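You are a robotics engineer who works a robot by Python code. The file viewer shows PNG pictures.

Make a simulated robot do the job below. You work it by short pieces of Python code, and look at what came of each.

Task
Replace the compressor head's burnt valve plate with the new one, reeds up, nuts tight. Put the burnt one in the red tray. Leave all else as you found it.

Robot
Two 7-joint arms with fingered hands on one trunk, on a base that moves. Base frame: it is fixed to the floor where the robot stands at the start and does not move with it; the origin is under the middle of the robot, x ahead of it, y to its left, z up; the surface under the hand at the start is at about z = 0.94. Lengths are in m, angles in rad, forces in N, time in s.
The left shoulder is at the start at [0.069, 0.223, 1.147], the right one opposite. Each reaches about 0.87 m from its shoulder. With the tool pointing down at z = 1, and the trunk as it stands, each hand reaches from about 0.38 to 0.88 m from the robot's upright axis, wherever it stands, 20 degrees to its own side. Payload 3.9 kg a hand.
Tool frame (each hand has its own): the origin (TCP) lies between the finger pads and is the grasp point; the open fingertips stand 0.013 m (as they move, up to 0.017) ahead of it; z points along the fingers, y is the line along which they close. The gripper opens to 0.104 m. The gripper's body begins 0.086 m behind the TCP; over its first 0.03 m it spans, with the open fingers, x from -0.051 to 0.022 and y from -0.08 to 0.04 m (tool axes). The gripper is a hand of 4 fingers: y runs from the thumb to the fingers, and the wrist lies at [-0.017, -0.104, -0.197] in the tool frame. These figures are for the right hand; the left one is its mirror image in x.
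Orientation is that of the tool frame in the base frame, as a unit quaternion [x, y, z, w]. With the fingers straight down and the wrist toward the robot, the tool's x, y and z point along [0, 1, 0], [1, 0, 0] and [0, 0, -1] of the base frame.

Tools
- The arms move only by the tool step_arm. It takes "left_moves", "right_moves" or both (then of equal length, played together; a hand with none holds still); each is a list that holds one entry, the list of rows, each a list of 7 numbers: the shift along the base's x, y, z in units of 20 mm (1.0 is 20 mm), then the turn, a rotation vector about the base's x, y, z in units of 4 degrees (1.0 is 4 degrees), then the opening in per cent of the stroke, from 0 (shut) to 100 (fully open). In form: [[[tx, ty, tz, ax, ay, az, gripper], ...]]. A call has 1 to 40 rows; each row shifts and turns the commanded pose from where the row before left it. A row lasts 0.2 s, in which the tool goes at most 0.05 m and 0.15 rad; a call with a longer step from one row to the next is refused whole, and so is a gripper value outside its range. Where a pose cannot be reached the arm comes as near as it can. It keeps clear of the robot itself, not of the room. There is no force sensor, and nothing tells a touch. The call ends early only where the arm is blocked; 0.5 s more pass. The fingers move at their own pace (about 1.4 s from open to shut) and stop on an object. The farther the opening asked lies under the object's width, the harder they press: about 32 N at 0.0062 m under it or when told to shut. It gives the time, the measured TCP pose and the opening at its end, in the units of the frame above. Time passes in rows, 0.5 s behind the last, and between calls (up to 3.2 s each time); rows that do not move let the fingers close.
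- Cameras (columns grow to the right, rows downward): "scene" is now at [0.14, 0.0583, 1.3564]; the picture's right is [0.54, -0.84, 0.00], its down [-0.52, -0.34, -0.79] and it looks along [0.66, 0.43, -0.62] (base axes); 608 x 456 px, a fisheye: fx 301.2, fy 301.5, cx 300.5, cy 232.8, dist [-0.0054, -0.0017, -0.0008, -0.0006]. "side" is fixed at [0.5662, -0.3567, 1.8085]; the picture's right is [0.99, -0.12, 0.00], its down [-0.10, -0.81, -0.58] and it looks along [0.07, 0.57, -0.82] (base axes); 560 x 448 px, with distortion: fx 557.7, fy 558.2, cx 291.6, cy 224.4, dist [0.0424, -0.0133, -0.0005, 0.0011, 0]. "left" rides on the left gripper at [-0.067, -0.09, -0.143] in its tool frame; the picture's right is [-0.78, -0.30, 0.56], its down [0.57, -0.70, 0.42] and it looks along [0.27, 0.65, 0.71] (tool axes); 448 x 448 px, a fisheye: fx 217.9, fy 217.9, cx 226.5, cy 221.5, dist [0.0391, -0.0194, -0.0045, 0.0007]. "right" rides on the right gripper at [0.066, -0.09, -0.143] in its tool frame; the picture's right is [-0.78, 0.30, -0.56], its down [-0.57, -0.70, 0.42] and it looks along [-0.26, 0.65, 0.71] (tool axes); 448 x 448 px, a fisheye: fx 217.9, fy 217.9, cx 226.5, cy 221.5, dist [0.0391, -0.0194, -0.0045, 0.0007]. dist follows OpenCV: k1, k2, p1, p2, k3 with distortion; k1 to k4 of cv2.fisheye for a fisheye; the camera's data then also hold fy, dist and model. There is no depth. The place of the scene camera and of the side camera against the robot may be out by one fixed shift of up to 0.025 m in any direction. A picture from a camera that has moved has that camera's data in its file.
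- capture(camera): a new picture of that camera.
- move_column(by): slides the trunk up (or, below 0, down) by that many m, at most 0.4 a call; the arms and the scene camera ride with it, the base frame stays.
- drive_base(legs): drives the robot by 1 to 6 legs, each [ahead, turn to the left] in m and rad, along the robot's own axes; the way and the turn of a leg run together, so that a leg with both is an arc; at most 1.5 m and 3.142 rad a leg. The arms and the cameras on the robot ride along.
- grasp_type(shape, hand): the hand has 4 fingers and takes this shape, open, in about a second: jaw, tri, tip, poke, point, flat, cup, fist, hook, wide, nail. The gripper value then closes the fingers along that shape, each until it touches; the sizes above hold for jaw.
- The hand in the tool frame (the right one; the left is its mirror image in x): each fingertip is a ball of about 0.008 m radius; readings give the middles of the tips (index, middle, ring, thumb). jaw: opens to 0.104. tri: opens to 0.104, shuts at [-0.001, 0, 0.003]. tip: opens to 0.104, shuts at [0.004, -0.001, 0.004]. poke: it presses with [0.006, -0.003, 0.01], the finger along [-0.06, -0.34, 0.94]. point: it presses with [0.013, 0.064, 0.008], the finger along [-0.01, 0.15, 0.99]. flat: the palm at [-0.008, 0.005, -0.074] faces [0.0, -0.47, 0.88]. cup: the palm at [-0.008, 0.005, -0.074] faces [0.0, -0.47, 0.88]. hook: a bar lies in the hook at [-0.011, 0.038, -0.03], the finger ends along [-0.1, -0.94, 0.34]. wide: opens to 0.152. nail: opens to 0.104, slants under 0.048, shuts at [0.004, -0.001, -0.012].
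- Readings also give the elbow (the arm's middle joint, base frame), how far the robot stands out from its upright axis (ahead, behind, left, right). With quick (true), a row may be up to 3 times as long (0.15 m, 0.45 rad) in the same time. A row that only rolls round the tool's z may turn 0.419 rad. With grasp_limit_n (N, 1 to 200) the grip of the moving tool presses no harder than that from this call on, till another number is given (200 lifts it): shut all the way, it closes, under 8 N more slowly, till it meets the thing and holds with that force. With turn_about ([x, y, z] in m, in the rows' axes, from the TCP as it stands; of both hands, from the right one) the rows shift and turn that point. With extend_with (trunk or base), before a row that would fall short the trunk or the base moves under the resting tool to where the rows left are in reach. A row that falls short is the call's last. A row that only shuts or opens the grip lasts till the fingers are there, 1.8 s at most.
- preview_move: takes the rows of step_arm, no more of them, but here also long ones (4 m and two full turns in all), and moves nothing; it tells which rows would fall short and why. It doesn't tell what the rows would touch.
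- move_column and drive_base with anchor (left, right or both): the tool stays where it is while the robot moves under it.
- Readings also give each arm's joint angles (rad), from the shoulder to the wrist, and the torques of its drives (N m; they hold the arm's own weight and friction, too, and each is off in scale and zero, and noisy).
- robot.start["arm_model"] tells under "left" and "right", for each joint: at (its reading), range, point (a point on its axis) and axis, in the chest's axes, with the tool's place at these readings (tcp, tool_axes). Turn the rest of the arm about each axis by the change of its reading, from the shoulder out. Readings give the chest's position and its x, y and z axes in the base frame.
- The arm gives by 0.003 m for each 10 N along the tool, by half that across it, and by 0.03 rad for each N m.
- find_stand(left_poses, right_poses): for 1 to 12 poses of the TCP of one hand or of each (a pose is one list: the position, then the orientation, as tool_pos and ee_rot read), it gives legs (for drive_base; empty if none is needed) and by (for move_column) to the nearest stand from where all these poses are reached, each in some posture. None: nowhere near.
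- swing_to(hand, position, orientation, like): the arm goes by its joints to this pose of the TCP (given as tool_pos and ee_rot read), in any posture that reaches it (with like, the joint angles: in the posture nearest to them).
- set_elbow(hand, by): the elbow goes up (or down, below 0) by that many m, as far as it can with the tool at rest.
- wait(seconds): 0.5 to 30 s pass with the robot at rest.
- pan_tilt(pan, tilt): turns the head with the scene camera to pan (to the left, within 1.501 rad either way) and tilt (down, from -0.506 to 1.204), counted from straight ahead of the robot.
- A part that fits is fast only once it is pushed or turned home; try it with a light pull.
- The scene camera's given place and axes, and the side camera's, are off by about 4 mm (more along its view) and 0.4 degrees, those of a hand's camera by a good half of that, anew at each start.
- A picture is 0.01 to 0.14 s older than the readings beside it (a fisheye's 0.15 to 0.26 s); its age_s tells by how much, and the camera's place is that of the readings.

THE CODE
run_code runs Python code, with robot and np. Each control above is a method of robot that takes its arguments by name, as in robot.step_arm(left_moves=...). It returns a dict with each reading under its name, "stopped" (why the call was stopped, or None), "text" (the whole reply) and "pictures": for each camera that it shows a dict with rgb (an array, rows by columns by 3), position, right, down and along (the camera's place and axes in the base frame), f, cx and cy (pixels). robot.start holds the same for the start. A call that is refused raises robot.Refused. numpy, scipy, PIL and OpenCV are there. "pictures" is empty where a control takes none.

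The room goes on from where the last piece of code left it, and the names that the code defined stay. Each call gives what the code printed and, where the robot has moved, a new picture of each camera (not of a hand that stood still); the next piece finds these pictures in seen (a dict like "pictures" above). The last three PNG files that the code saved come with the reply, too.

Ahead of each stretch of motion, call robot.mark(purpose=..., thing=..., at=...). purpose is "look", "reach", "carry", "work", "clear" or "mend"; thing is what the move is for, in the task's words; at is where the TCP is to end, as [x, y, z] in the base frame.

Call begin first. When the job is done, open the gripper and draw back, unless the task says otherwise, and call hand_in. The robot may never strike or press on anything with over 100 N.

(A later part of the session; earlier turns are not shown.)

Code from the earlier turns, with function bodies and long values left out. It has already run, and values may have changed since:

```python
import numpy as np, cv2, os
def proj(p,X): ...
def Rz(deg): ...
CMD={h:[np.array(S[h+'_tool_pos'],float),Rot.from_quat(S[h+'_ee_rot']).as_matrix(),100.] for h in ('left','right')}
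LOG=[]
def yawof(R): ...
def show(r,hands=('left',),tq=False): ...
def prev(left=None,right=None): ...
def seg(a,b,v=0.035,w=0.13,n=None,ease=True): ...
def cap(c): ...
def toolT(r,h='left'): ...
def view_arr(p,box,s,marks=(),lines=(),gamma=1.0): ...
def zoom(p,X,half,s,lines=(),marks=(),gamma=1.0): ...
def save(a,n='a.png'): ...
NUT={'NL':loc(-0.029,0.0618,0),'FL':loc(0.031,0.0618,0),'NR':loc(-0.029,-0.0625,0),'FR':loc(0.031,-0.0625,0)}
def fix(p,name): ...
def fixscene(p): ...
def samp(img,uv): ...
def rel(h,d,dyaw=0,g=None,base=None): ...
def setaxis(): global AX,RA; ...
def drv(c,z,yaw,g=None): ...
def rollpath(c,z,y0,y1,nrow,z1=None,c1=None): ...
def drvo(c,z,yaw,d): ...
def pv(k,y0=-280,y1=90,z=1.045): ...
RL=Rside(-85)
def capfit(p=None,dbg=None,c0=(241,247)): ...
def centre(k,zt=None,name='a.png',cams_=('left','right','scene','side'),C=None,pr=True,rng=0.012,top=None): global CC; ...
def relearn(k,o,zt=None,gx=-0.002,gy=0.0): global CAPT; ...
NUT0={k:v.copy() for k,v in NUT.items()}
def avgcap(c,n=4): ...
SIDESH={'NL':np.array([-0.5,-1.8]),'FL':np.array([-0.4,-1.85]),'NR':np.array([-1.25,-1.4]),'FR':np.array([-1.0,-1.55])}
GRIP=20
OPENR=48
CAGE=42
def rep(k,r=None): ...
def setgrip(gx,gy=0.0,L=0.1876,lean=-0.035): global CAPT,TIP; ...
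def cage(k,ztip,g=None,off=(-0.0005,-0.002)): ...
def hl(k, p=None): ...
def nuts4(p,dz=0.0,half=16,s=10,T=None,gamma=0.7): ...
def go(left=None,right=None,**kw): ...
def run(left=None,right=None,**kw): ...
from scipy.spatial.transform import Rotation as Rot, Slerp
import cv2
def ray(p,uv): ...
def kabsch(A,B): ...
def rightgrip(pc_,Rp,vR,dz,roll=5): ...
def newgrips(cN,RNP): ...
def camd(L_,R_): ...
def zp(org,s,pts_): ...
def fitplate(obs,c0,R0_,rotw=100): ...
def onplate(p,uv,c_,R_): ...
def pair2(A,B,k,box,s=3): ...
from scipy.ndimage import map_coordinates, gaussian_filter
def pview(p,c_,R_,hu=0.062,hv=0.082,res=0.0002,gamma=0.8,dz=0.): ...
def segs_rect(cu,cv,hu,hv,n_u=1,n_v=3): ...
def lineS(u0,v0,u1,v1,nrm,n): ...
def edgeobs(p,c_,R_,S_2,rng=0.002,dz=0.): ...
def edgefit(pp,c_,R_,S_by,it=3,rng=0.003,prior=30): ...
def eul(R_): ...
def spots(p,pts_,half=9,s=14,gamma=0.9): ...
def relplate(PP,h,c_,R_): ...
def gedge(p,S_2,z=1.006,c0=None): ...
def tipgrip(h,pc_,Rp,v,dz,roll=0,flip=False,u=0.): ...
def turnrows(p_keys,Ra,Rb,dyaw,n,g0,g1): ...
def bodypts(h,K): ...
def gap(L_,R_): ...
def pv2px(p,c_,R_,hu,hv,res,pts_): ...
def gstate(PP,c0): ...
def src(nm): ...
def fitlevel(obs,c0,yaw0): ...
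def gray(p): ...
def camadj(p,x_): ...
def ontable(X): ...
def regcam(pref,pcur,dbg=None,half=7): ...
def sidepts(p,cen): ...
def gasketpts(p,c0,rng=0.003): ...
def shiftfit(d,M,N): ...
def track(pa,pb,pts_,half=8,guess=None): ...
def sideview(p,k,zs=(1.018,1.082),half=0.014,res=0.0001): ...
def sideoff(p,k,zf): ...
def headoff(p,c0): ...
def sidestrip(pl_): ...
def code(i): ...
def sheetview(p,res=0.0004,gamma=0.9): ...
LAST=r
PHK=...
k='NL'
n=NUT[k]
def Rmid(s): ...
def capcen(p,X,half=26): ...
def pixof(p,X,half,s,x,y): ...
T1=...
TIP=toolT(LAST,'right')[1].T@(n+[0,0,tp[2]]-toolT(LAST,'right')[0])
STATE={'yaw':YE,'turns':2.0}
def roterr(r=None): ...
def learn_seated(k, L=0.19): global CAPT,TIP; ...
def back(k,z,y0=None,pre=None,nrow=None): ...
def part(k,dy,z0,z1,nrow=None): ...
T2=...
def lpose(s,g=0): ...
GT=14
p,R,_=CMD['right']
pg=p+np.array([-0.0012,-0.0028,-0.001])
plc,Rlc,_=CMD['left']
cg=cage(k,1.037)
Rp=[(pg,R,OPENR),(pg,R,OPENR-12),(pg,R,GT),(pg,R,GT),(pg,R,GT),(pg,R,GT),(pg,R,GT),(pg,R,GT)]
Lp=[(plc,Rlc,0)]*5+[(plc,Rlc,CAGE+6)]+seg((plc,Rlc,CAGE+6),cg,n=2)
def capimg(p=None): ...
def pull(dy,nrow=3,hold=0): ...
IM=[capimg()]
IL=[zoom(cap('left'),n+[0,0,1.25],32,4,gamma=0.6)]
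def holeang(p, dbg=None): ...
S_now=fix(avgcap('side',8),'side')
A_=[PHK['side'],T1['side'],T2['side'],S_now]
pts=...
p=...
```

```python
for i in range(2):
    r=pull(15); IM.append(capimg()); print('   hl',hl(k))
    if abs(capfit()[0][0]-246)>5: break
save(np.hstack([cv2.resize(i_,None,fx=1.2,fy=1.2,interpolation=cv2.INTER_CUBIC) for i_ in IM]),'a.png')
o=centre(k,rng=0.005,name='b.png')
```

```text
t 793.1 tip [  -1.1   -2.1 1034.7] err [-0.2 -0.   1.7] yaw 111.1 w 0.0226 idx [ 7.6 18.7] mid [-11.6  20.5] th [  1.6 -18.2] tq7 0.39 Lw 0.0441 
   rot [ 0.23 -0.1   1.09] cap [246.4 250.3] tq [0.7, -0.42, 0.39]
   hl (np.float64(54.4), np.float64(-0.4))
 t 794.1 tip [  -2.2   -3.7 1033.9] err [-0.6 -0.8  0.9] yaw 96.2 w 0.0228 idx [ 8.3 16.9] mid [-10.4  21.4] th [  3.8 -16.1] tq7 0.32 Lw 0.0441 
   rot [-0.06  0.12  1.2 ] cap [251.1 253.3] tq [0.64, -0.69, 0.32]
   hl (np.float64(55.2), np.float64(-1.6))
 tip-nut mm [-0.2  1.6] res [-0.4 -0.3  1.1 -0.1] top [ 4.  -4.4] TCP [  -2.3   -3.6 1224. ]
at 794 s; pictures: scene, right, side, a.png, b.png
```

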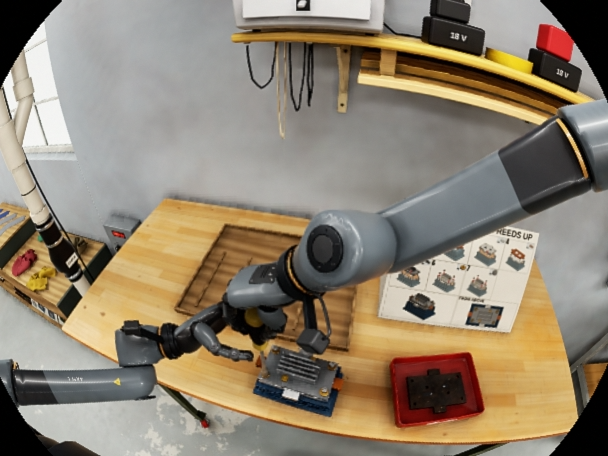

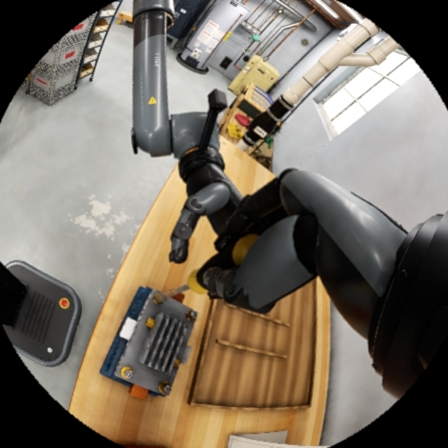

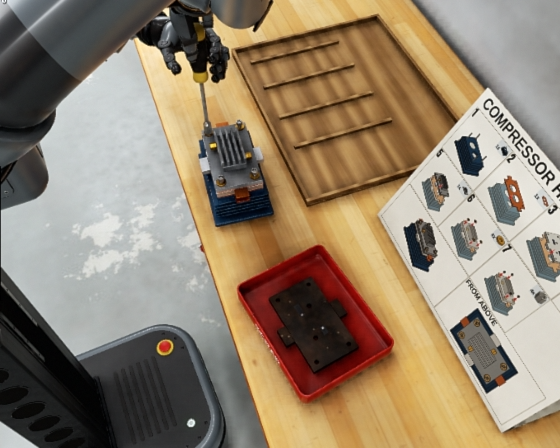

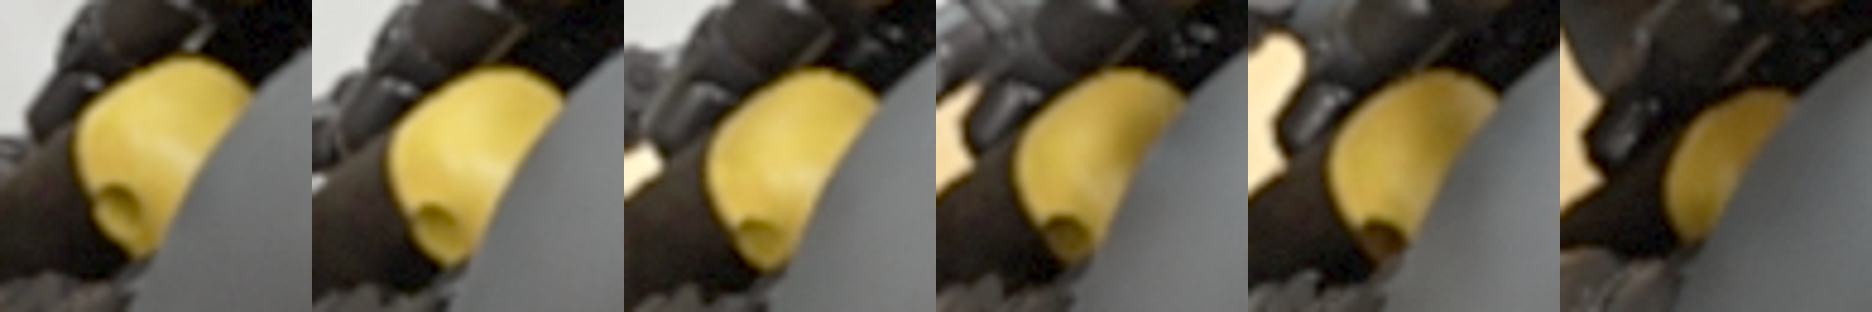

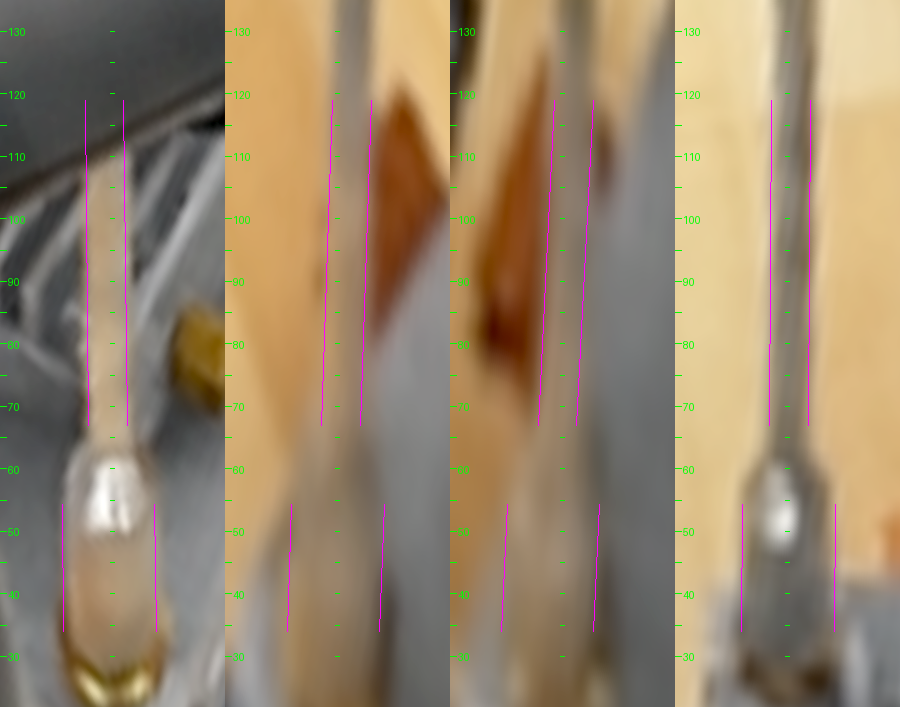

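```python
print(len(LOG))
for r_ in LOG:
    if 'right_ee_rot' not in r_: continue
    if 30<r_['clock']<330 and r_.get('right_shape')=='tri':
        p_,R_=toolT(r_,'right'); T=np.array(r_['right_fingertips'])*1e3
        kk=min(NUT,key=lambda q:np.linalg.norm((p_-NUT[q])[:2]))
        print('%6.1f %s z %.4f yaw %6.1f q7 %5.2f tq7 %5.2f w %.4f idx %s mid %s th %s Lw %.3f'%(r_['clock'],kk,p_[2],yawof(R_),r_['right_joint angles'][-1],r_['right_joint torques'][-1],r_['right_width'],T[0,:2],T[1,:2],T[3,:2],r_['left_width']))
```

```text
201
  48.1 FR z 1.3650 yaw   24.8 q7 -2.17 tq7  0.04 w 0.0667 idx [10.5 39.9] mid [-10.9  40. ] th [ -0.4 -41. ] Lw 0.022
  50.4 FR z 1.2831 yaw   25.3 q7 -2.10 tq7  0.07 w 0.0494 idx [10.1 33.8] mid [-10.9  33. ] th [  0.2 -33. ] Lw 0.022
  52.7 FR z 1.2832 yaw   25.4 q7 -2.10 tq7  0.07 w 0.0232 idx [ 9.4 20.8] mid [-10.9  18.8] th [ -0.1 -21.7] Lw 0.022
  55.0 FR z 1.2831 yaw   25.3 q7 -2.10 tq7  0.09 w 0.0220 idx [ 9.4 19.1] mid [-10.9  18.8] th [ -0.1 -21.7] Lw 0.056
  59.8 FR z 1.2840 yaw   25.3 q7 -2.09 tq7  0.05 w 0.0220 idx [ 9.4 19.1] mid [-10.9  18.8] th [ -0.1 -21.7] Lw 0.032
  67.9 NL z 1.2519 yaw   85.0 q7  2.50 tq7  0.03 w 0.0210 idx [ 8.4 18.7] mid [-11.3  19. ] th [  1.  -21.9] Lw 0.032
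  68.9 NL z 1.2442 yaw   85.1 q7  2.49 tq7  0.11 w 0.0214 idx [ 8.4 18.7] mid [-11.3  19. ] th [ -1.1 -21.6] Lw 0.032
  71.4 NL z 1.2400 yaw  145.0 q7  1.63 tq7 -0.05 w 0.0174 idx [ 7.7 17.8] mid [-10.8  17.1] th [ -0.5 -20.1] Lw 0.032
  72.4 NL z 1.2410 yaw  132.9 q7  1.79 tq7  0.08 w 0.0169 idx [ 7.7 17.8] mid [-10.8  17.1] th [ -0.9 -19. ] Lw 0.032
  73.5 NL z 1.2402 yaw  133.0 q7  1.79 tq7  0.01 w 0.0169 idx [ 7.7 17.8] mid [-10.8  17.1] th [ -0.9 -19. ] Lw 0.032
  74.4 NL z 1.2440 yaw  133.1 q7  1.80 tq7  0.09 w 0.0168 idx [ 7.7 17.8] mid [-10.8  17.1] th [ -0.9 -19. ] Lw 0.032
  75.0 NL z 1.2441 yaw  133.1 q7  1.80 tq7  0.10 w 0.0153 idx [ 7.8 16.9] mid [-10.8  15.9] th [ -3.6 -17. ] Lw 0.032
  77.6 NL z 1.2443 yaw  133.0 q7  1.74 tq7  0.05 w 0.0146 idx [ 7.8 16.9] mid [-10.8  15.9] th [ -2.1 -16.7] Lw 0.032
  78.8 NL z 1.2399 yaw  132.9 q7  1.74 tq7  0.00 w 0.0136 idx [ 8.4 18.5] mid [-10.9  10.5] th [  1.  -15.2] Lw 0.032
  83.6 NL z 1.2409 yaw  132.9 q7  1.74 tq7  0.14 w 0.0125 idx [ 8.4 18.5] mid [-10.4  11.7] th [ -2.  -16.4] Lw 0.060
  86.1 NL z 1.2411 yaw  132.9 q7  1.74 tq7  0.10 w 0.0115 idx [ 8.4 18.5] mid [-10.4  11.7] th [ -0.2 -16.5] Lw 0.024
  87.8 NL z 1.2387 yaw  133.0 q7  1.74 tq7  0.10 w 0.0473 idx [10.8 31. ] mid [-10.8  32.1] th [ -0.2 -32.7] Lw 0.024
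  90.1 NL z 1.2357 yaw   85.2 q7  2.46 tq7  0.01 w 0.0471 idx [10.8 31. ] mid [-10.8  32.1] th [ -0.2 -32.7] Lw 0.024
  91.8 NL z 1.2357 yaw   85.2 q7  2.45 tq7  0.04 w 0.0246 idx [ 8.8 20.8] mid [-10.9  18.7] th [ -0.4 -19.5] Lw 0.022
  93.3 NL z 1.2360 yaw   85.2 q7  2.45 tq7  0.03 w 0.0243 idx [ 8.8 20.8] mid [-11.2  19.3] th [  0.5 -21.2] Lw 0.039
  97.7 NL z 1.2349 yaw -125.9 q7  0.48 tq7  0.03 w 0.0237 idx [ 8.7 19. ] mid [-10.4  18.3] th [  0.5 -21.2] Lw 0.039
 103.1 NL z 1.2372 yaw   84.9 q7 -2.77 tq7 -0.07 w 0.0238 idx [ 8.7 19. ] mid [-10.4  18.3] th [  0.5 -21.2] Lw 0.039
 109.7 NL z 1.2424 yaw   85.2 q7  2.46 tq7  0.05 w 0.0221 idx [ 8.8 19.9] mid [-11.2  19. ] th [  0.5 -21.2] Lw 0.031
 117.3 NL z 1.2327 yaw   84.5 q7 -2.75 tq7  0.03 w 0.0227 idx [ 8.1 19.1] mid [-10.9  18.2] th [  0.5 -21.2] Lw 0.031
 123.6 NL z 1.2434 yaw   84.8 q7  2.44 tq7  0.03 w 0.0227 idx [ 9.2 18.7] mid [-11.3  19.9] th [  0.5 -21.2] Lw 0.031
 131.3 NL z 1.2337 yaw   84.7 q7 -2.75 tq7  0.13 w 0.0236 idx [ 9.2 18.7] mid [-11.3  19.9] th [  0.4 -21.8] Lw 0.031
 137.4 NL z 1.2481 yaw   84.7 q7  2.51 tq7  0.03 w 0.0228 idx [ 8.4 19.1] mid [-11.3  19.9] th [ -0.2 -20.8] Lw 0.031
 145.1 NL z 1.2370 yaw   84.4 q7 -2.75 tq7 -0.02 w 0.0232 idx [ 8.4 19.1] mid [-11.3  19.9] th [  0.4 -20.7] Lw 0.031
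 151.4 NL z 1.2459 yaw   84.5 q7  2.45 tq7  0.05 w 0.0231 idx [ 8.4 19.1] mid [-11.3  19.9] th [  1.3 -21. ] Lw 0.031
 159.1 NL z 1.2347 yaw   84.4 q7 -2.74 tq7 -0.05 w 0.0212 idx [ 8.4 19.1] mid [-11.3  19.9] th [  0.2 -20.9] Lw 0.031
 165.5 NL z 1.2456 yaw   84.5 q7  2.50 tq7  0.06 w 0.0236 idx [ 8.4 19.1] mid [-11.3  19.9] th [  0.2 -20.9] Lw 0.031
 173.2 NL z 1.2340 yaw   84.2 q7 -2.74 tq7  0.01 w 0.0239 idx [ 8.4 19.1] mid [-11.3  19.9] th [  0.2 -20.9] Lw 0.031
 179.5 NL z 1.2443 yaw   84.5 q7  2.46 tq7  0.04 w 0.0228 idx [ 8.4 19.1] mid [-11.3  19.9] th [  0.2 -20.9] Lw 0.031
 181.2 FL z 1.2416 yaw   79.5 q7  2.44 tq7  0.10 w 0.0235 idx [ 8.4 19.1] mid [-11.3  19.9] th [  0.8 -20.9] Lw 0.031
 190.8 FL z 1.2294 yaw   81.5 q7 -2.78 tq7  0.14 w 0.0218 idx [ 8.4 19.1] mid [-11.3  19.9] th [  1.  -21.5] Lw 0.031
 197.0 FL z 1.2441 yaw   79.6 q7  2.65 tq7  0.03 w 0.0219 idx [ 8.4 19.1] mid [-11.3  19.9] th [  1.  -21.5] Lw 0.031
 204.6 FL z 1.2304 yaw   81.9 q7 -2.79 tq7 -0.03 w 0.0227 idx [ 7.6 18.1] mid [-11.3  19.9] th [  0.2 -21.2] Lw 0.031
 210.9 FL z 1.2437 yaw   79.5 q7  2.65 tq7  0.03 w 0.0218 idx [ 7.5 18.4] mid [-11.3  19.9] th [  0.3 -21.9] Lw 0.031
 218.6 FL z 1.2301 yaw   81.5 q7 -2.78 tq7  0.11 w 0.0206 idx [ 7.5 18.4] mid [-11.3  19.9] th [  0.3 -21.9] Lw 0.031
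 225.0 FL z 1.2434 yaw   79.7 q7  2.69 tq7  0.06 w 0.0221 idx [ 6.9 18.2] mid [-11.3  19.9] th [ -0.5 -20.7] Lw 0.031
 232.7 FL z 1.2298 yaw   81.9 q7 -2.79 tq7  0.03 w 0.0221 idx [ 8.4 20.1] mid [-11.3  19.9] th [ -0.5 -20.7] Lw 0.031
 239.0 FL z 1.2423 yaw   79.8 q7  2.57 tq7  0.02 w 0.0222 idx [ 8.  18.3] mid [-11.3  19.9] th [ -0.3 -22.4] Lw 0.031
 243.1 FL z 1.2329 yaw   79.6 q7  2.71 tq7  0.06 w 0.0226 idx [ 8.  18.3] mid [-11.3  19.9] th [ -0.4 -20.7] Lw 0.052
 245.2 FL z 1.2328 yaw   79.6 q7  2.71 tq7 -0.02 w 0.0222 idx [ 8.  18.3] mid [-11.3  19.9] th [ -0.4 -20.7] Lw 0.020
 246.6 FL z 1.2316 yaw   79.6 q7  2.71 tq7  0.09 w 0.0428 idx [ 8.3 28.7] mid [-11.4  30.1] th [ -0.2 -30.4] Lw 0.019
 247.4 FL z 1.2324 yaw   79.8 q7  2.71 tq7  0.08 w 0.0429 idx [ 8.3 28.7] mid [-11.4  30.1] th [  1.  -31.6] Lw 0.019
 249.8 FL z 1.2339 yaw   79.5 q7  2.71 tq7  0.08 w 0.0243 idx [ 9.  18.3] mid [-10.6  20.1] th [ -0.1 -20.3] Lw 0.019
 251.9 FL z 1.2371 yaw   79.7 q7  2.71 tq7  0.10 w 0.0236 idx [ 8.  17.6] mid [-10.6  20.1] th [  0.7 -21.3] Lw 0.039
 259.6 FL z 1.2341 yaw   81.9 q7 -2.79 tq7  0.03 w 0.0241 idx [ 7.6 16.6] mid [-10.9  19.3] th [  0.6 -19.4] Lw 0.039
 266.6 FL z 1.2410 yaw   79.8 q7  2.71 tq7  0.08 w 0.0218 idx [ 8.2 17.7] mid [-10.9  20.2] th [ -0.4 -21.4] Lw 0.039
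 271.1 FL z 1.2329 yaw -100.2 q7 -0.03 tq7  0.01 w 0.0240 idx [ 8.4 17.4] mid [-10.3  18.9] th [  0.5 -19.8] Lw 0.039
 272.2 FL z 1.2449 yaw -100.1 q7 -0.03 tq7  0.04 w 0.0231 idx [ 8.4 17.4] mid [-11.   19.5] th [ -0.1 -21.5] Lw 0.039
 277.6 FL z 1.2293 yaw   81.8 q7 -2.83 tq7  0.12 w 0.0209 idx [ 8.4 17.4] mid [-11.1  19.4] th [  0.1 -20. ] Lw 0.039
 288.1 FL z 1.2278 yaw   79.8 q7  2.60 tq7  0.10 w 0.0236 idx [ 7.7 17.3] mid [-11.1  19.4] th [  0.3 -19.2] Lw 0.043
 295.3 FL z 1.2269 yaw   82.1 q7 -2.82 tq7  0.08 w 0.0236 idx [ 7.7 17.3] mid [-11.1  19.4] th [ -0.1 -19.6] Lw 0.043
 297.5 FL z 1.2511 yaw   82.1 q7 -2.87 tq7  0.11 w 0.0215 idx [ 8.1 16.2] mid [-11.1  19.4] th [  0.4 -21.4] Lw 0.043
 308.4 FR z 1.2413 yaw   79.9 q7  2.26 tq7  0.08 w 0.0245 idx [ 8.6 20.4] mid [-11.1  19.4] th [ -0.3 -19.1] Lw 0.044
 310.3 FR z 1.2381 yaw   79.8 q7  2.38 tq7  0.02 w 0.0243 idx [ 8.6 20.4] mid [-10.6  19.6] th [ -0.3 -19.1] Lw 0.044
 318.5 FR z 1.2244 yaw   81.9 q7 -3.01 tq7  0.10 w 0.0242 idx [ 8.6 20.4] mid [-10.6  19.6] th [ -0.3 -19.1] Lw 0.044
 328.6 FR z 1.2236 yaw   79.9 q7  2.71 tq7  0.05 w 0.0246 idx [ 8.6 20.4] mid [-10.6  19.6] th [ -0.3 -19.1] Lw 0.043
at 794 s; pictures: none, as the robot has not moved
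```

```python
def transfer(k0,k1,y1,top,z0=1.0335,zvia=1.067,z1=1.0535,nrow=28,L=0.190,unw=8):
    n0=NUT[k0]; n1=NUT[k1]; plc=CMD['left'][0].copy(); p,R,g=CMD['right']; pre=-np.array([top[0],top[1],0.]); y0=STATE['yaw']+unw
    setgrip(-0.0005,L=L)
    p1=p+pre; R1=Rz(unw)@R
    Rp=[(p+pre/2,Rz(unw/2)@R,g),(p1,R1,g),(p1,R1,g),(p1,R1,g),(p1,R1,OPENR)]; Lp=[tuple(CMD['left'])]*3+[(plc,RL,0)]*2
    q0=drv(n0,z0,y0); d0=p1-q0[0]; rv0=Rot.from_matrix(R1@q0[1].T).as_rotvec(); dn=NUT0[k1]-NUT0[k0]
    for i in range(1,nrow+1):
        s=i/nrow; a=0.15; e=(s*s/(2*a) if s<a else (s-a/2 if s<1-a else 1-a-(1-s)**2/(2*a)))/(1-a)
        sm=lambda x:(lambda t:3*t*t-2*t**3)(float(np.clip(x,0,1)))
        u=sm((s-0.12)/0.72); v=sm((s-0.75)/0.25); w=sm(s/0.26); f=max(0,1-i/4)
        z=z0+(zvia-z0)*w+(z1-zvia)*v; q=drv(n0+(n1-n0)*u,z,y0+(y1-y0)*e)
        Rp.append((q[0]+d0*f,Rot.from_rotvec(rv0*f).as_matrix()@q[1],OPENR)); Lp.append((plc+dn*u+[0,0,z-z0],RL,0))
    e=Rp[-1]; Rp+=[(e[0],e[1],OPENR-12)]+[(e[0],e[1],GRIP)]*5; Lp+=[Lp[-1]]*3+[(Lp[-1][0],RL,CAGE)]*3
    return Lp,Rp
YS,YE=77,-283
Lp,Rp=transfer('NL','FR',YS,(0.004,-0.0044)); t_=prev(Lp,Rp); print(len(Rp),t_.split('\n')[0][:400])
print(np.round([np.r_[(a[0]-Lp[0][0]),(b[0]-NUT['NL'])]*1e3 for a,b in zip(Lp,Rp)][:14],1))
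print(src('prev'))
```

```text
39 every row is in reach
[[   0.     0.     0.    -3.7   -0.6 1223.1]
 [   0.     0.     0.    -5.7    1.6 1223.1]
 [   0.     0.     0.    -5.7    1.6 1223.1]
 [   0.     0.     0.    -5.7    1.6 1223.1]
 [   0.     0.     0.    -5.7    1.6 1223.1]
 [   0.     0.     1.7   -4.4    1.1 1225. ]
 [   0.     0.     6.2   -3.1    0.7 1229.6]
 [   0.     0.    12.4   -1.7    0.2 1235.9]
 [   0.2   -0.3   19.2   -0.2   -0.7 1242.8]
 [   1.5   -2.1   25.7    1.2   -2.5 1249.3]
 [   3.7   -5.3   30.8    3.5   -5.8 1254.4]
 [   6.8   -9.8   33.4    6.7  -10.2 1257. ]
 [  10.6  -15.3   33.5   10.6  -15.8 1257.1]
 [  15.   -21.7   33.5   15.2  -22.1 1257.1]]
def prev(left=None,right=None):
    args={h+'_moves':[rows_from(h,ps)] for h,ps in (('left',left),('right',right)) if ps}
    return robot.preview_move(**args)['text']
at 794 s; pictures: scene, side
```

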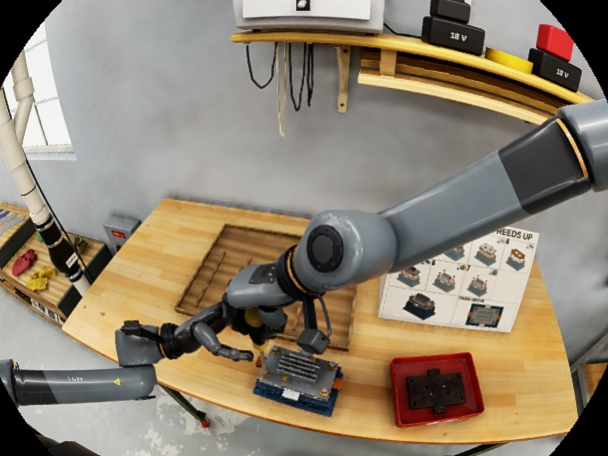

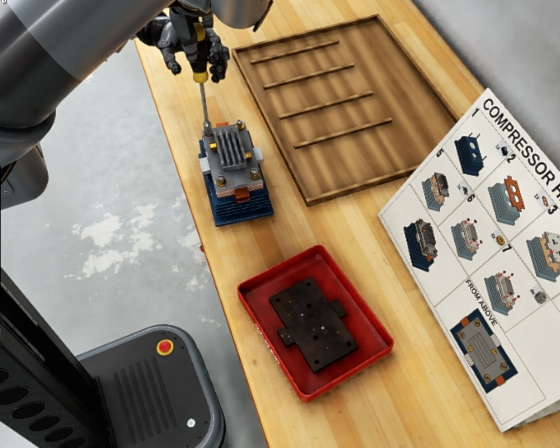

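```python
robot.mark(purpose='carry',thing='nut driver',at=Rp[-1][0].tolist())
r=go(left=Lp,right=Rp,quick=True); k='FR'; n=NUT[k]; STATE.update(yaw=YS,turns=0.0); rep(k); show(r,('left','right'))
o=centre(k,cams_=('left','right','scene'),rng=0.012); print(hl(k),capfit())
qr=avgcap('right',8); sc_=fixscene(avgcap('scene',8)); ql=avgcap('left',8)
save(np.vstack([nuts4(qr,half=12,s=13),nuts4(sc_,half=12,s=13),nuts4(ql,half=12,s=13)]),'b.png')
```

```text
t 807.2 tip [  -0.1    1.2 1055.8] err [0.2 0.6 2.3] yaw 77.4 w 0.0254 idx [ 8. 20.] mid [-10.8  21.2] th [  0.2 -18. ] tq7 0.12 Lw 0.0441 
left pos [0.5818 0.2846 1.2064] err mm [ 0.1 -1.  -0.6] yaw 4.9 rot err [ 0.01 -0.23 -0.07] w 0.0441 t 807.2 stop None
right pos [0.5828 0.2835 1.2459] err mm [0.2 0.6 2.3] yaw 77.4 rot err [0.2  0.08 0.37] w 0.0254 t 807.2 stop None
 tip-nut mm [-1.3  2.3] res [-0.2 -0.2  0.6] top [0.9 1. ] TCP [  -0.3    0.7 1245.9]
(np.float64(72.0), np.float64(-1.7)) (array([245.0527, 247.4877]), np.float64(0.24577765960846945))
at 807 s; pictures: scene, right, left, side, a.png, b.png
```

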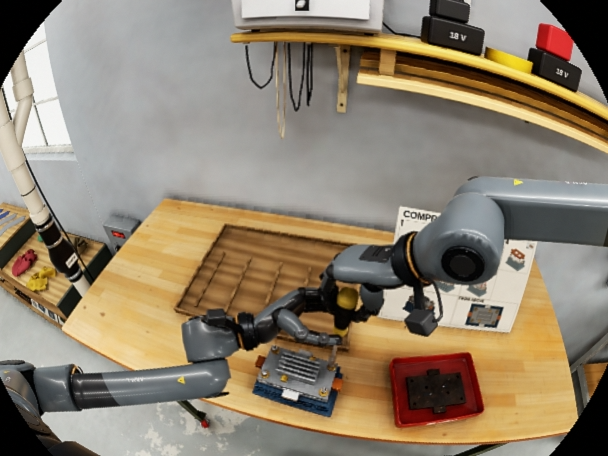

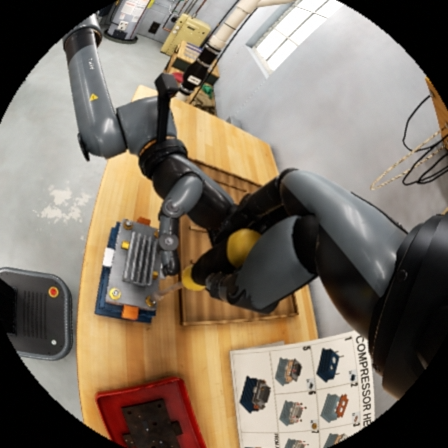

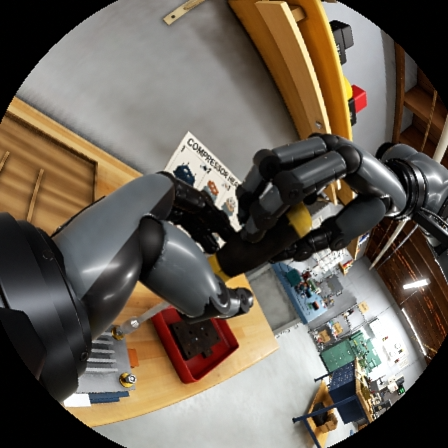

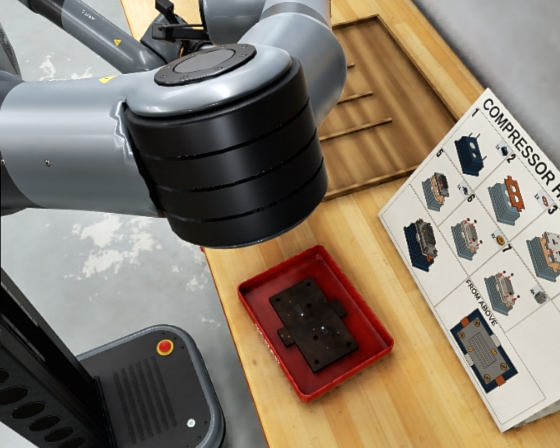

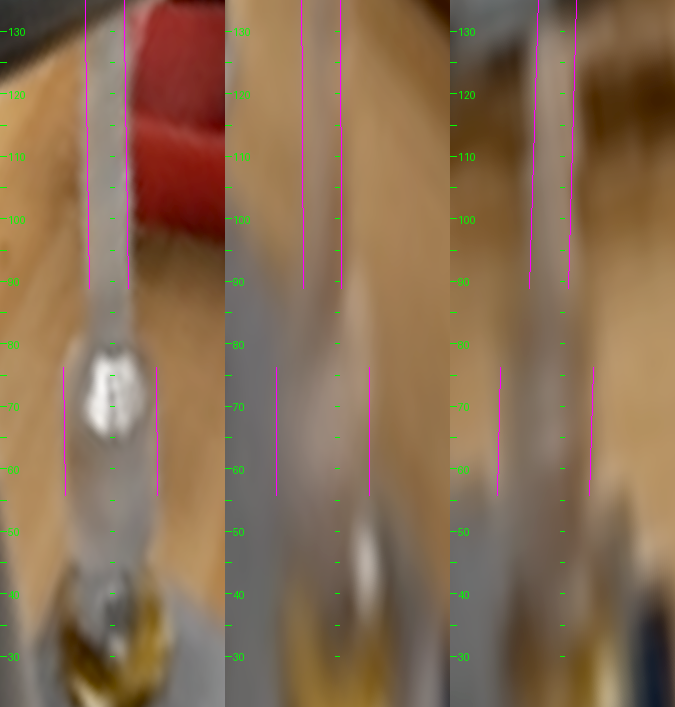

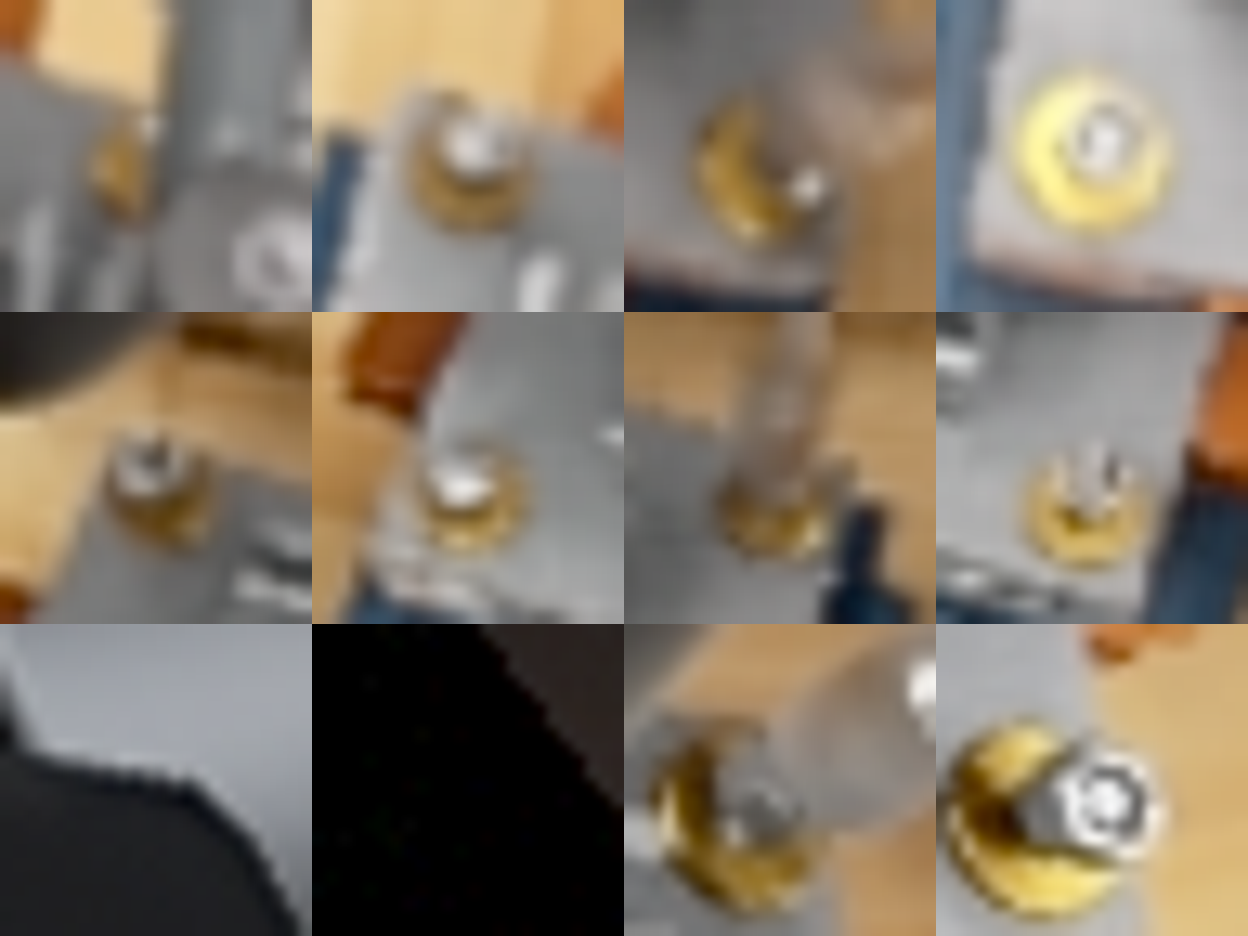

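```python
o=np.array([-0.0010,0.0019]); relearn(k,o,zt=1.0533,gx=-0.0011,gy=0.0); print(TIP,AX)
def seat2(k,off,zs=1.0442,ze=1.038,nrow=33,lz=1.040):
    n=NUT[k]; p,R,g=CMD['right']; y0=STATE['yaw']; tc=p+R@TIP; zh=tc[2]; d=(tc-n)[:2]-np.array(off[:2]); q0=drvo(n,zh,y0,d)
    Rp=[]
    for s,f in ((0.05,0.6),(0.25,1),(0.55,1),(0.85,1),(1,1)):
        q=drvo(n,zh+(zs-zh)*s,y0,d); Rp.append((q[0]+(p-q0[0])*(1-f),Slerp([0,1],Rot.from_matrix([R,q[1]]))(f).as_matrix(),GRIP))
    for i,(p_,R_,g_) in enumerate(rollpath(n,zs,y0,y0-360,nrow,z1=ze)):
        f=1-0.7*np.clip((i-4)/10,0,1); Rp.append((p_+np.array([d[0],d[1],0])*f,R_,g_))
    Lp=seg(tuple(CMD['left']),cage(k,lz),n=5)
    r=go(left=Lp,right=Rp,quick=True); STATE.update(yaw=y0-360,turns=1.0); rep(k); print('  rot',np.round(roterr(),2),'hl',hl(k),'cap',np.round(capfit()[0],1)); return r
print(pv(k,YS,YE,1.04))
robot.mark(purpose='work',thing='far-right nut',at=drv(n,1.038,YE)[0].tolist())
r=seat2(k,o)
o=centre(k,rng=0.005)
```

```text
[ 0.0005 -0.0063  0.1925] [ 0.0085 -0.0326  0.9994]
every row is in reach
 t 815.3 tip [  -0.2    1.4 1044.5] err [ 0.3 -0.   6.5] yaw 77.1 w 0.025 idx [ 8. 20.] mid [-10.8  21.2] th [  0.2 -18. ] tq7 0.02 Lw 0.0441 
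  rot [0.51 0.18 0.14] hl (np.float64(56.6), np.float64(-1.5)) cap [245.4 247.9]
 tip-nut mm [-0.4  1.6] res [ 0.7  0.1 -0.9  0.2] top [-2.1 -0.8] TCP [  -0.7   -0.1 1237.1]
at 815 s; pictures: scene, right, left, side, a.png
```

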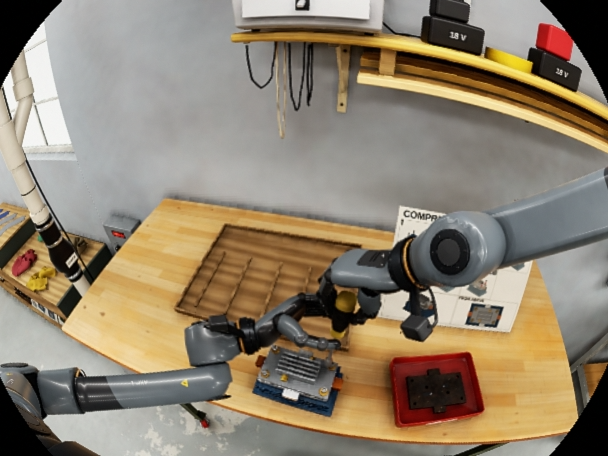

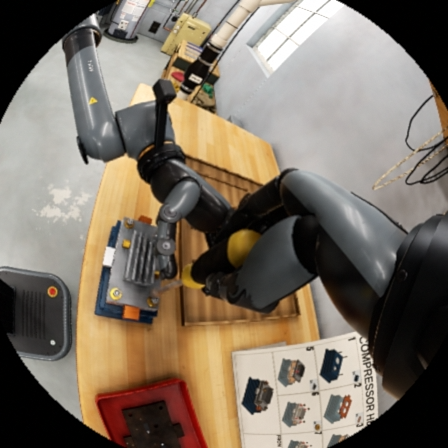

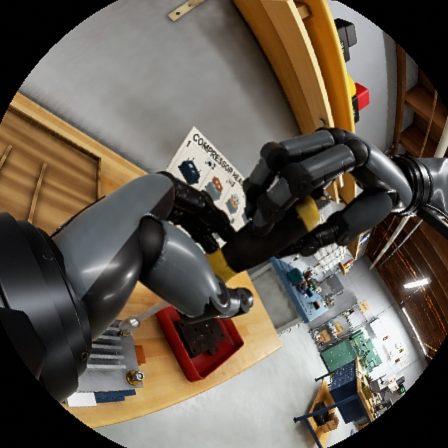

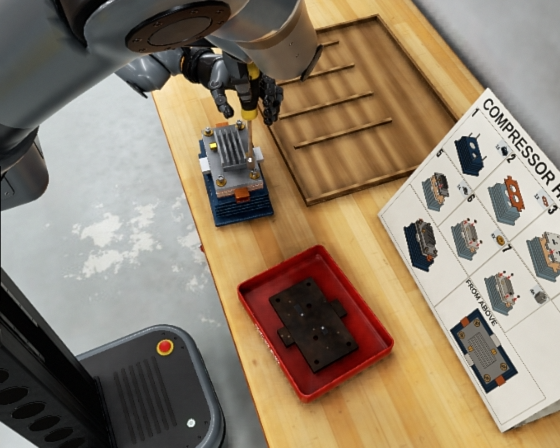

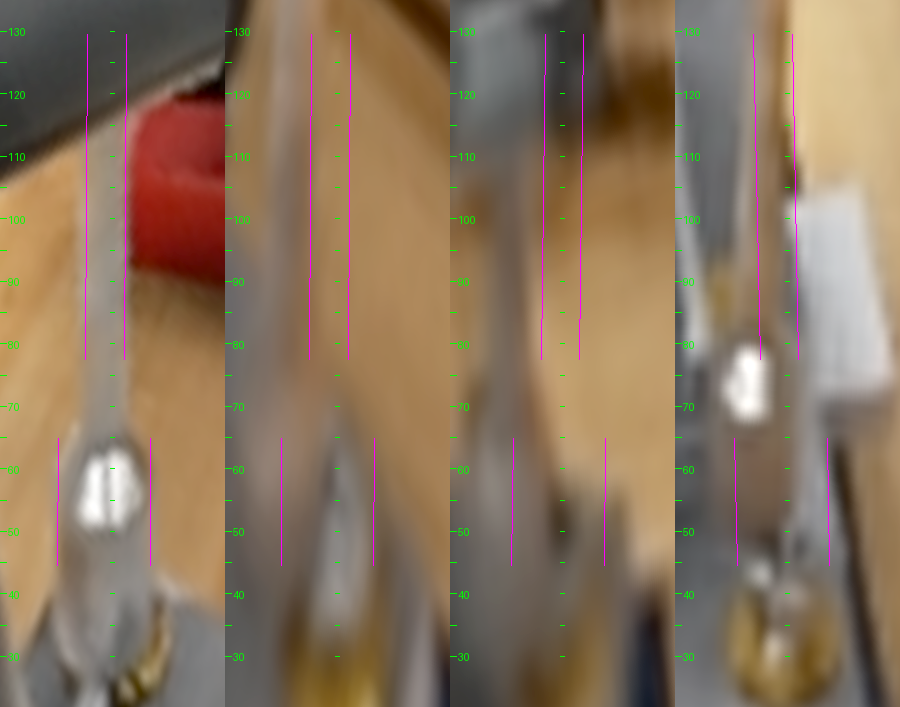

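```python
T4={'left':avgcap('left',8),'side':fix(avgcap('side',8),'side'),'right':avgcap('right',8),'scene':fixscene(avgcap('scene',8))}
o=centre(k,rng=0.014,C=T4)
save(np.hstack([zoom(T4['left'],n+[0,0,1.042],20,10,gamma=0.7),zoom(T4['side'],n+[0,0,1.042],12,17,gamma=0.7)[:400,:400],zoom(T4['right'],n+[0,0,1.042],12,17,gamma=0.7)[:400,:400],zoom(T4['scene'],n+[0,0,1.042],12,17,gamma=0.7)[:400,:400]]),'b.png')
print(SIDESH)
```

```text
tip-nut mm [-5.4  9.4] res [-0.  -0.5  1.   0.1] top [0.3 2.9] TCP [  -0.7   -0.1 1237.1]
{'NL': array([-0.5, -1.8]), 'FL': array([-0.4 , -1.85]), 'NR': array([-1.25, -1.4 ]), 'FR': array([-1.  , -1.55])}
at 815 s; pictures: a.png, b.png
```

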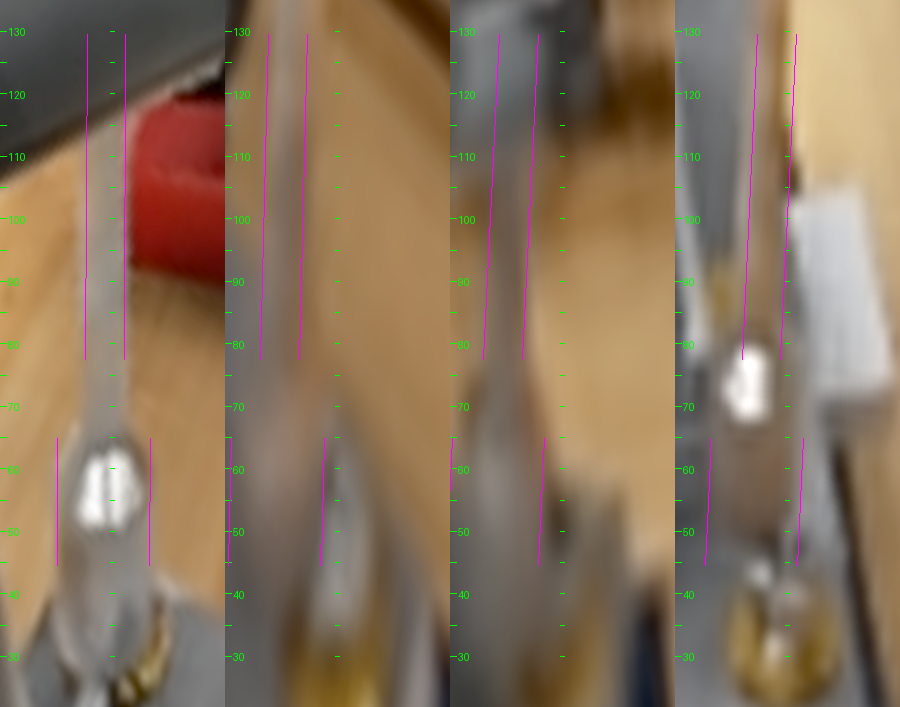

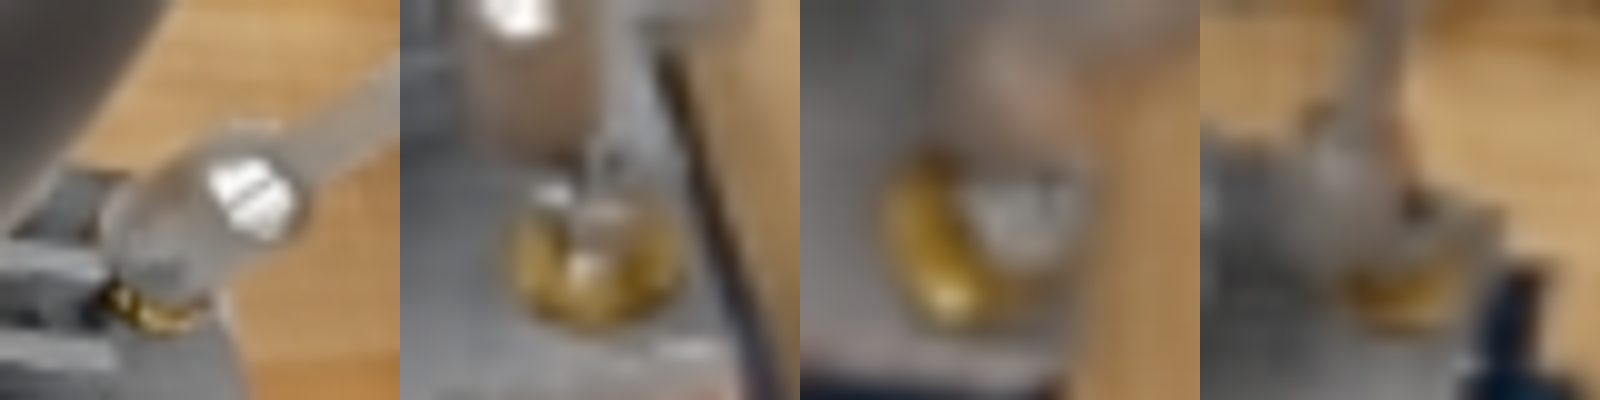

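```python
robot.mark(purpose='mend',thing='far-right nut',at=rel('right',[0,0,0.0135])[0].tolist())
dz=[0.004,0.008,0.0115,0.0135,0.0135,0.0135]
r=go(left=[rel('left',[0,0,d*0.7]) for d in dz],right=[rel('right',[0,0,d]) for d in dz]); rep(k)
def avgall(m=5): return {'left':avgcap('left',m),'side':fix(avgcap('side',m),'side'),'right':avgcap('right',m),'scene':fixscene(avgcap('scene',m))}
T5=avgall(); o=centre(k,rng=0.014,C=T5); print(hl(k),capfit())
save(np.hstack([zoom(T5['left'],n+[0,0,1.042],20,10,gamma=0.7),zoom(T5['side'],n+[0,0,1.042],12,17,gamma=0.7)[:400,:400],zoom(T5['right'],n+[0,0,1.042],12,17,gamma=0.7)[:400,:400],zoom(T5['scene'],n+[0,0,1.042],12,17,gamma=0.7)[:400,:400]]),'b.png')
```

```text
t 816.7 tip [  -0.2   -1.4 1055.2] err [-0.7 -0.7  3.7] yaw 77.8 w 0.0247 idx [ 8. 20.] mid [-10.8  21.2] th [  0.2 -18. ] tq7 0.06 Lw 0.0441 
 tip-nut mm [0.9 2.5] res [-0.2 -0.2  0.6 -0. ] top [ 1.  -1.7] TCP [  -1.7   -0.8 1247.8]
(np.float64(75.1), np.float64(-2.2)) (array([243.9216, 247.3252]), np.float64(0.25022834957648116))
at 817 s; pictures: scene, right, left, side, a.png, b.png
```

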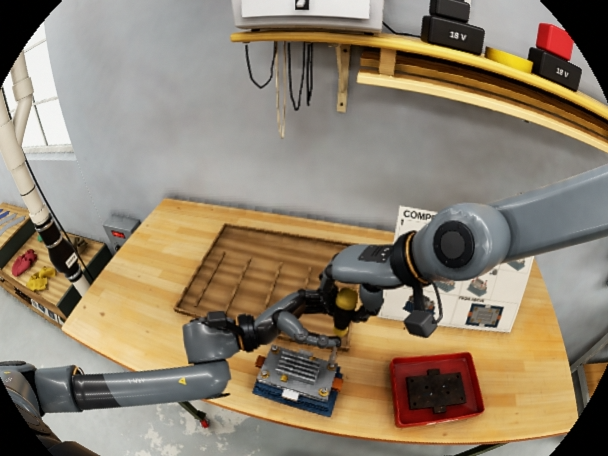

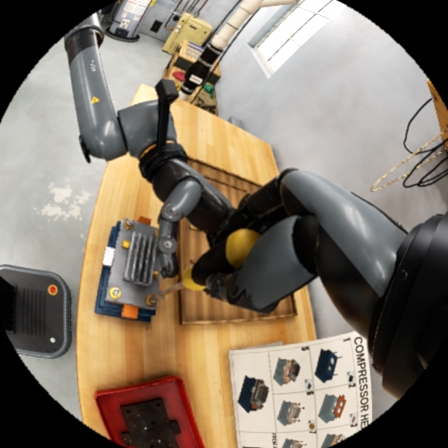

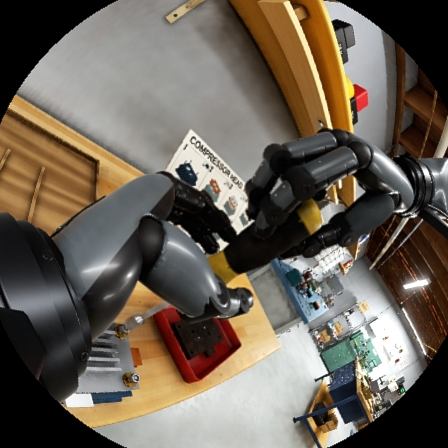

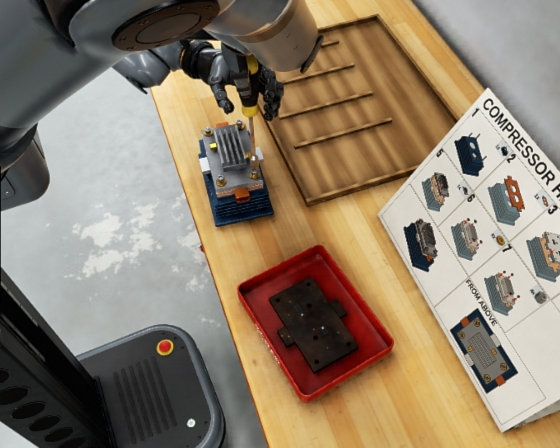

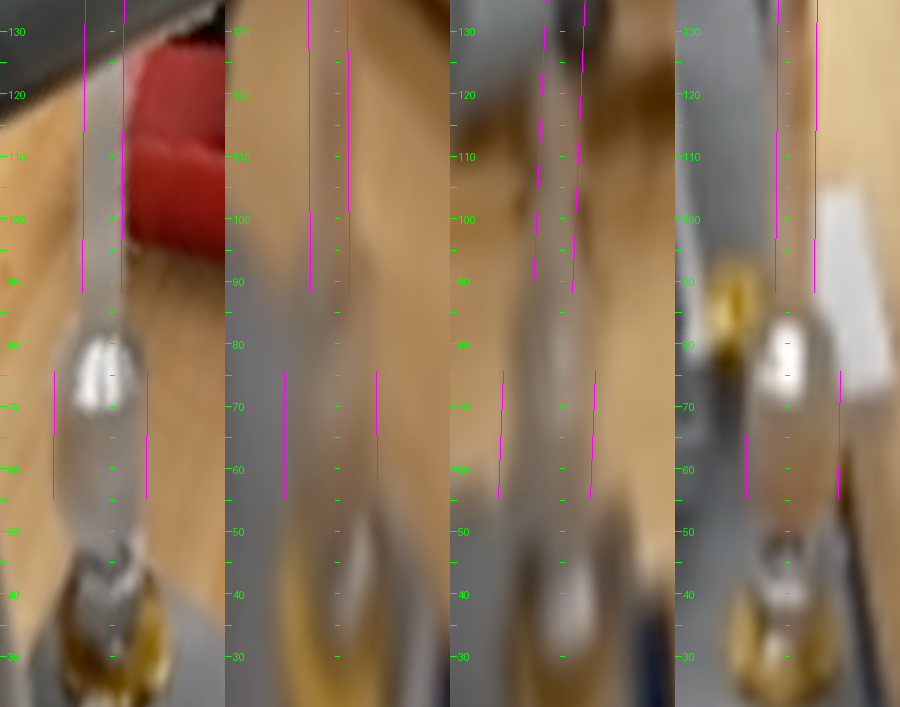

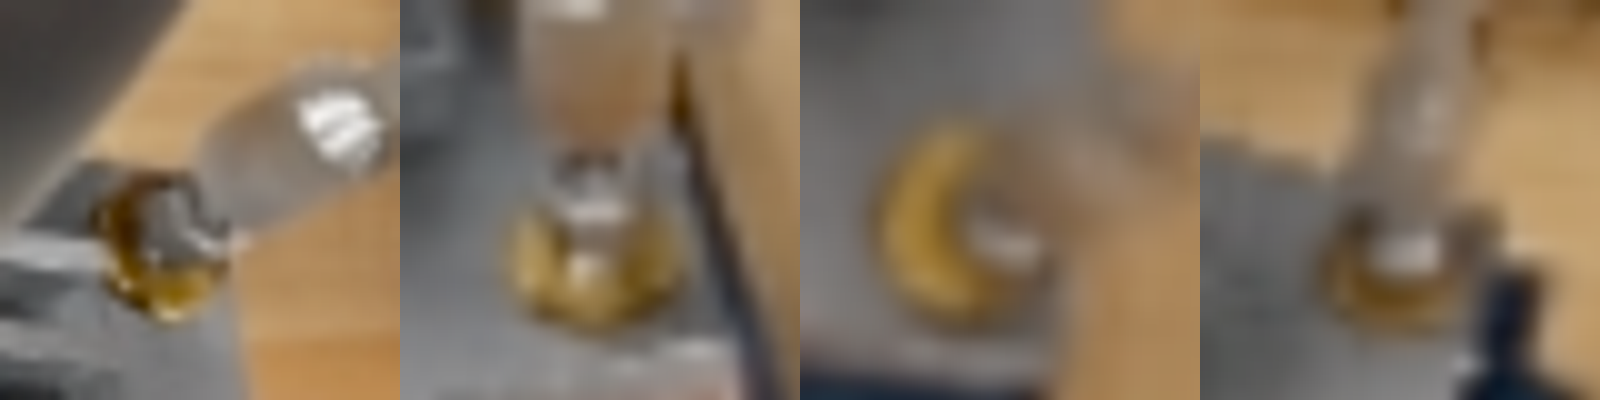

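```python
CMD['right'][0]=CMD['right'][0]+[0,0,0.003]
def nudge(d,dl=None,rows=(0.3,0.7,1,1,1)):
    dl=[0,0,d[2]] if dl is None else dl
    return go(left=[rel('left',np.array(dl)*s) for s in rows],right=[rel('right',np.array(d)*s) for s in rows])
robot.mark(purpose='reach',thing='far-right nut',at=rel('right',[-0.001,-0.0024,-0.0065])[0].tolist())
r=nudge([-0.0010,-0.0024,-0.0065]); rep(k)
T5=avgall(); o=centre(k,rng=0.005,C=T5); print(hl(k),capfit())
```

```text
t 818.0 tip [  -1.1   -4.4 1048.2] err [-0.6 -1.3  0.2] yaw 77.8 w 0.0251 idx [ 8. 20.] mid [-10.8  21.2] th [  0.2 -18. ] tq7 0.08 Lw 0.0441 
 tip-nut mm [-1.7  0.1] res [-0.2 -0.1  0.3 -0. ] top [-0.7 -2.8] TCP [  -2.6   -3.8 1240.8]
(np.float64(68.1), np.float64(1.5)) (array([244.4547, 247.2269]), np.float64(0.22562884099236036))
at 818 s; pictures: scene, right, left, side, a.png
```

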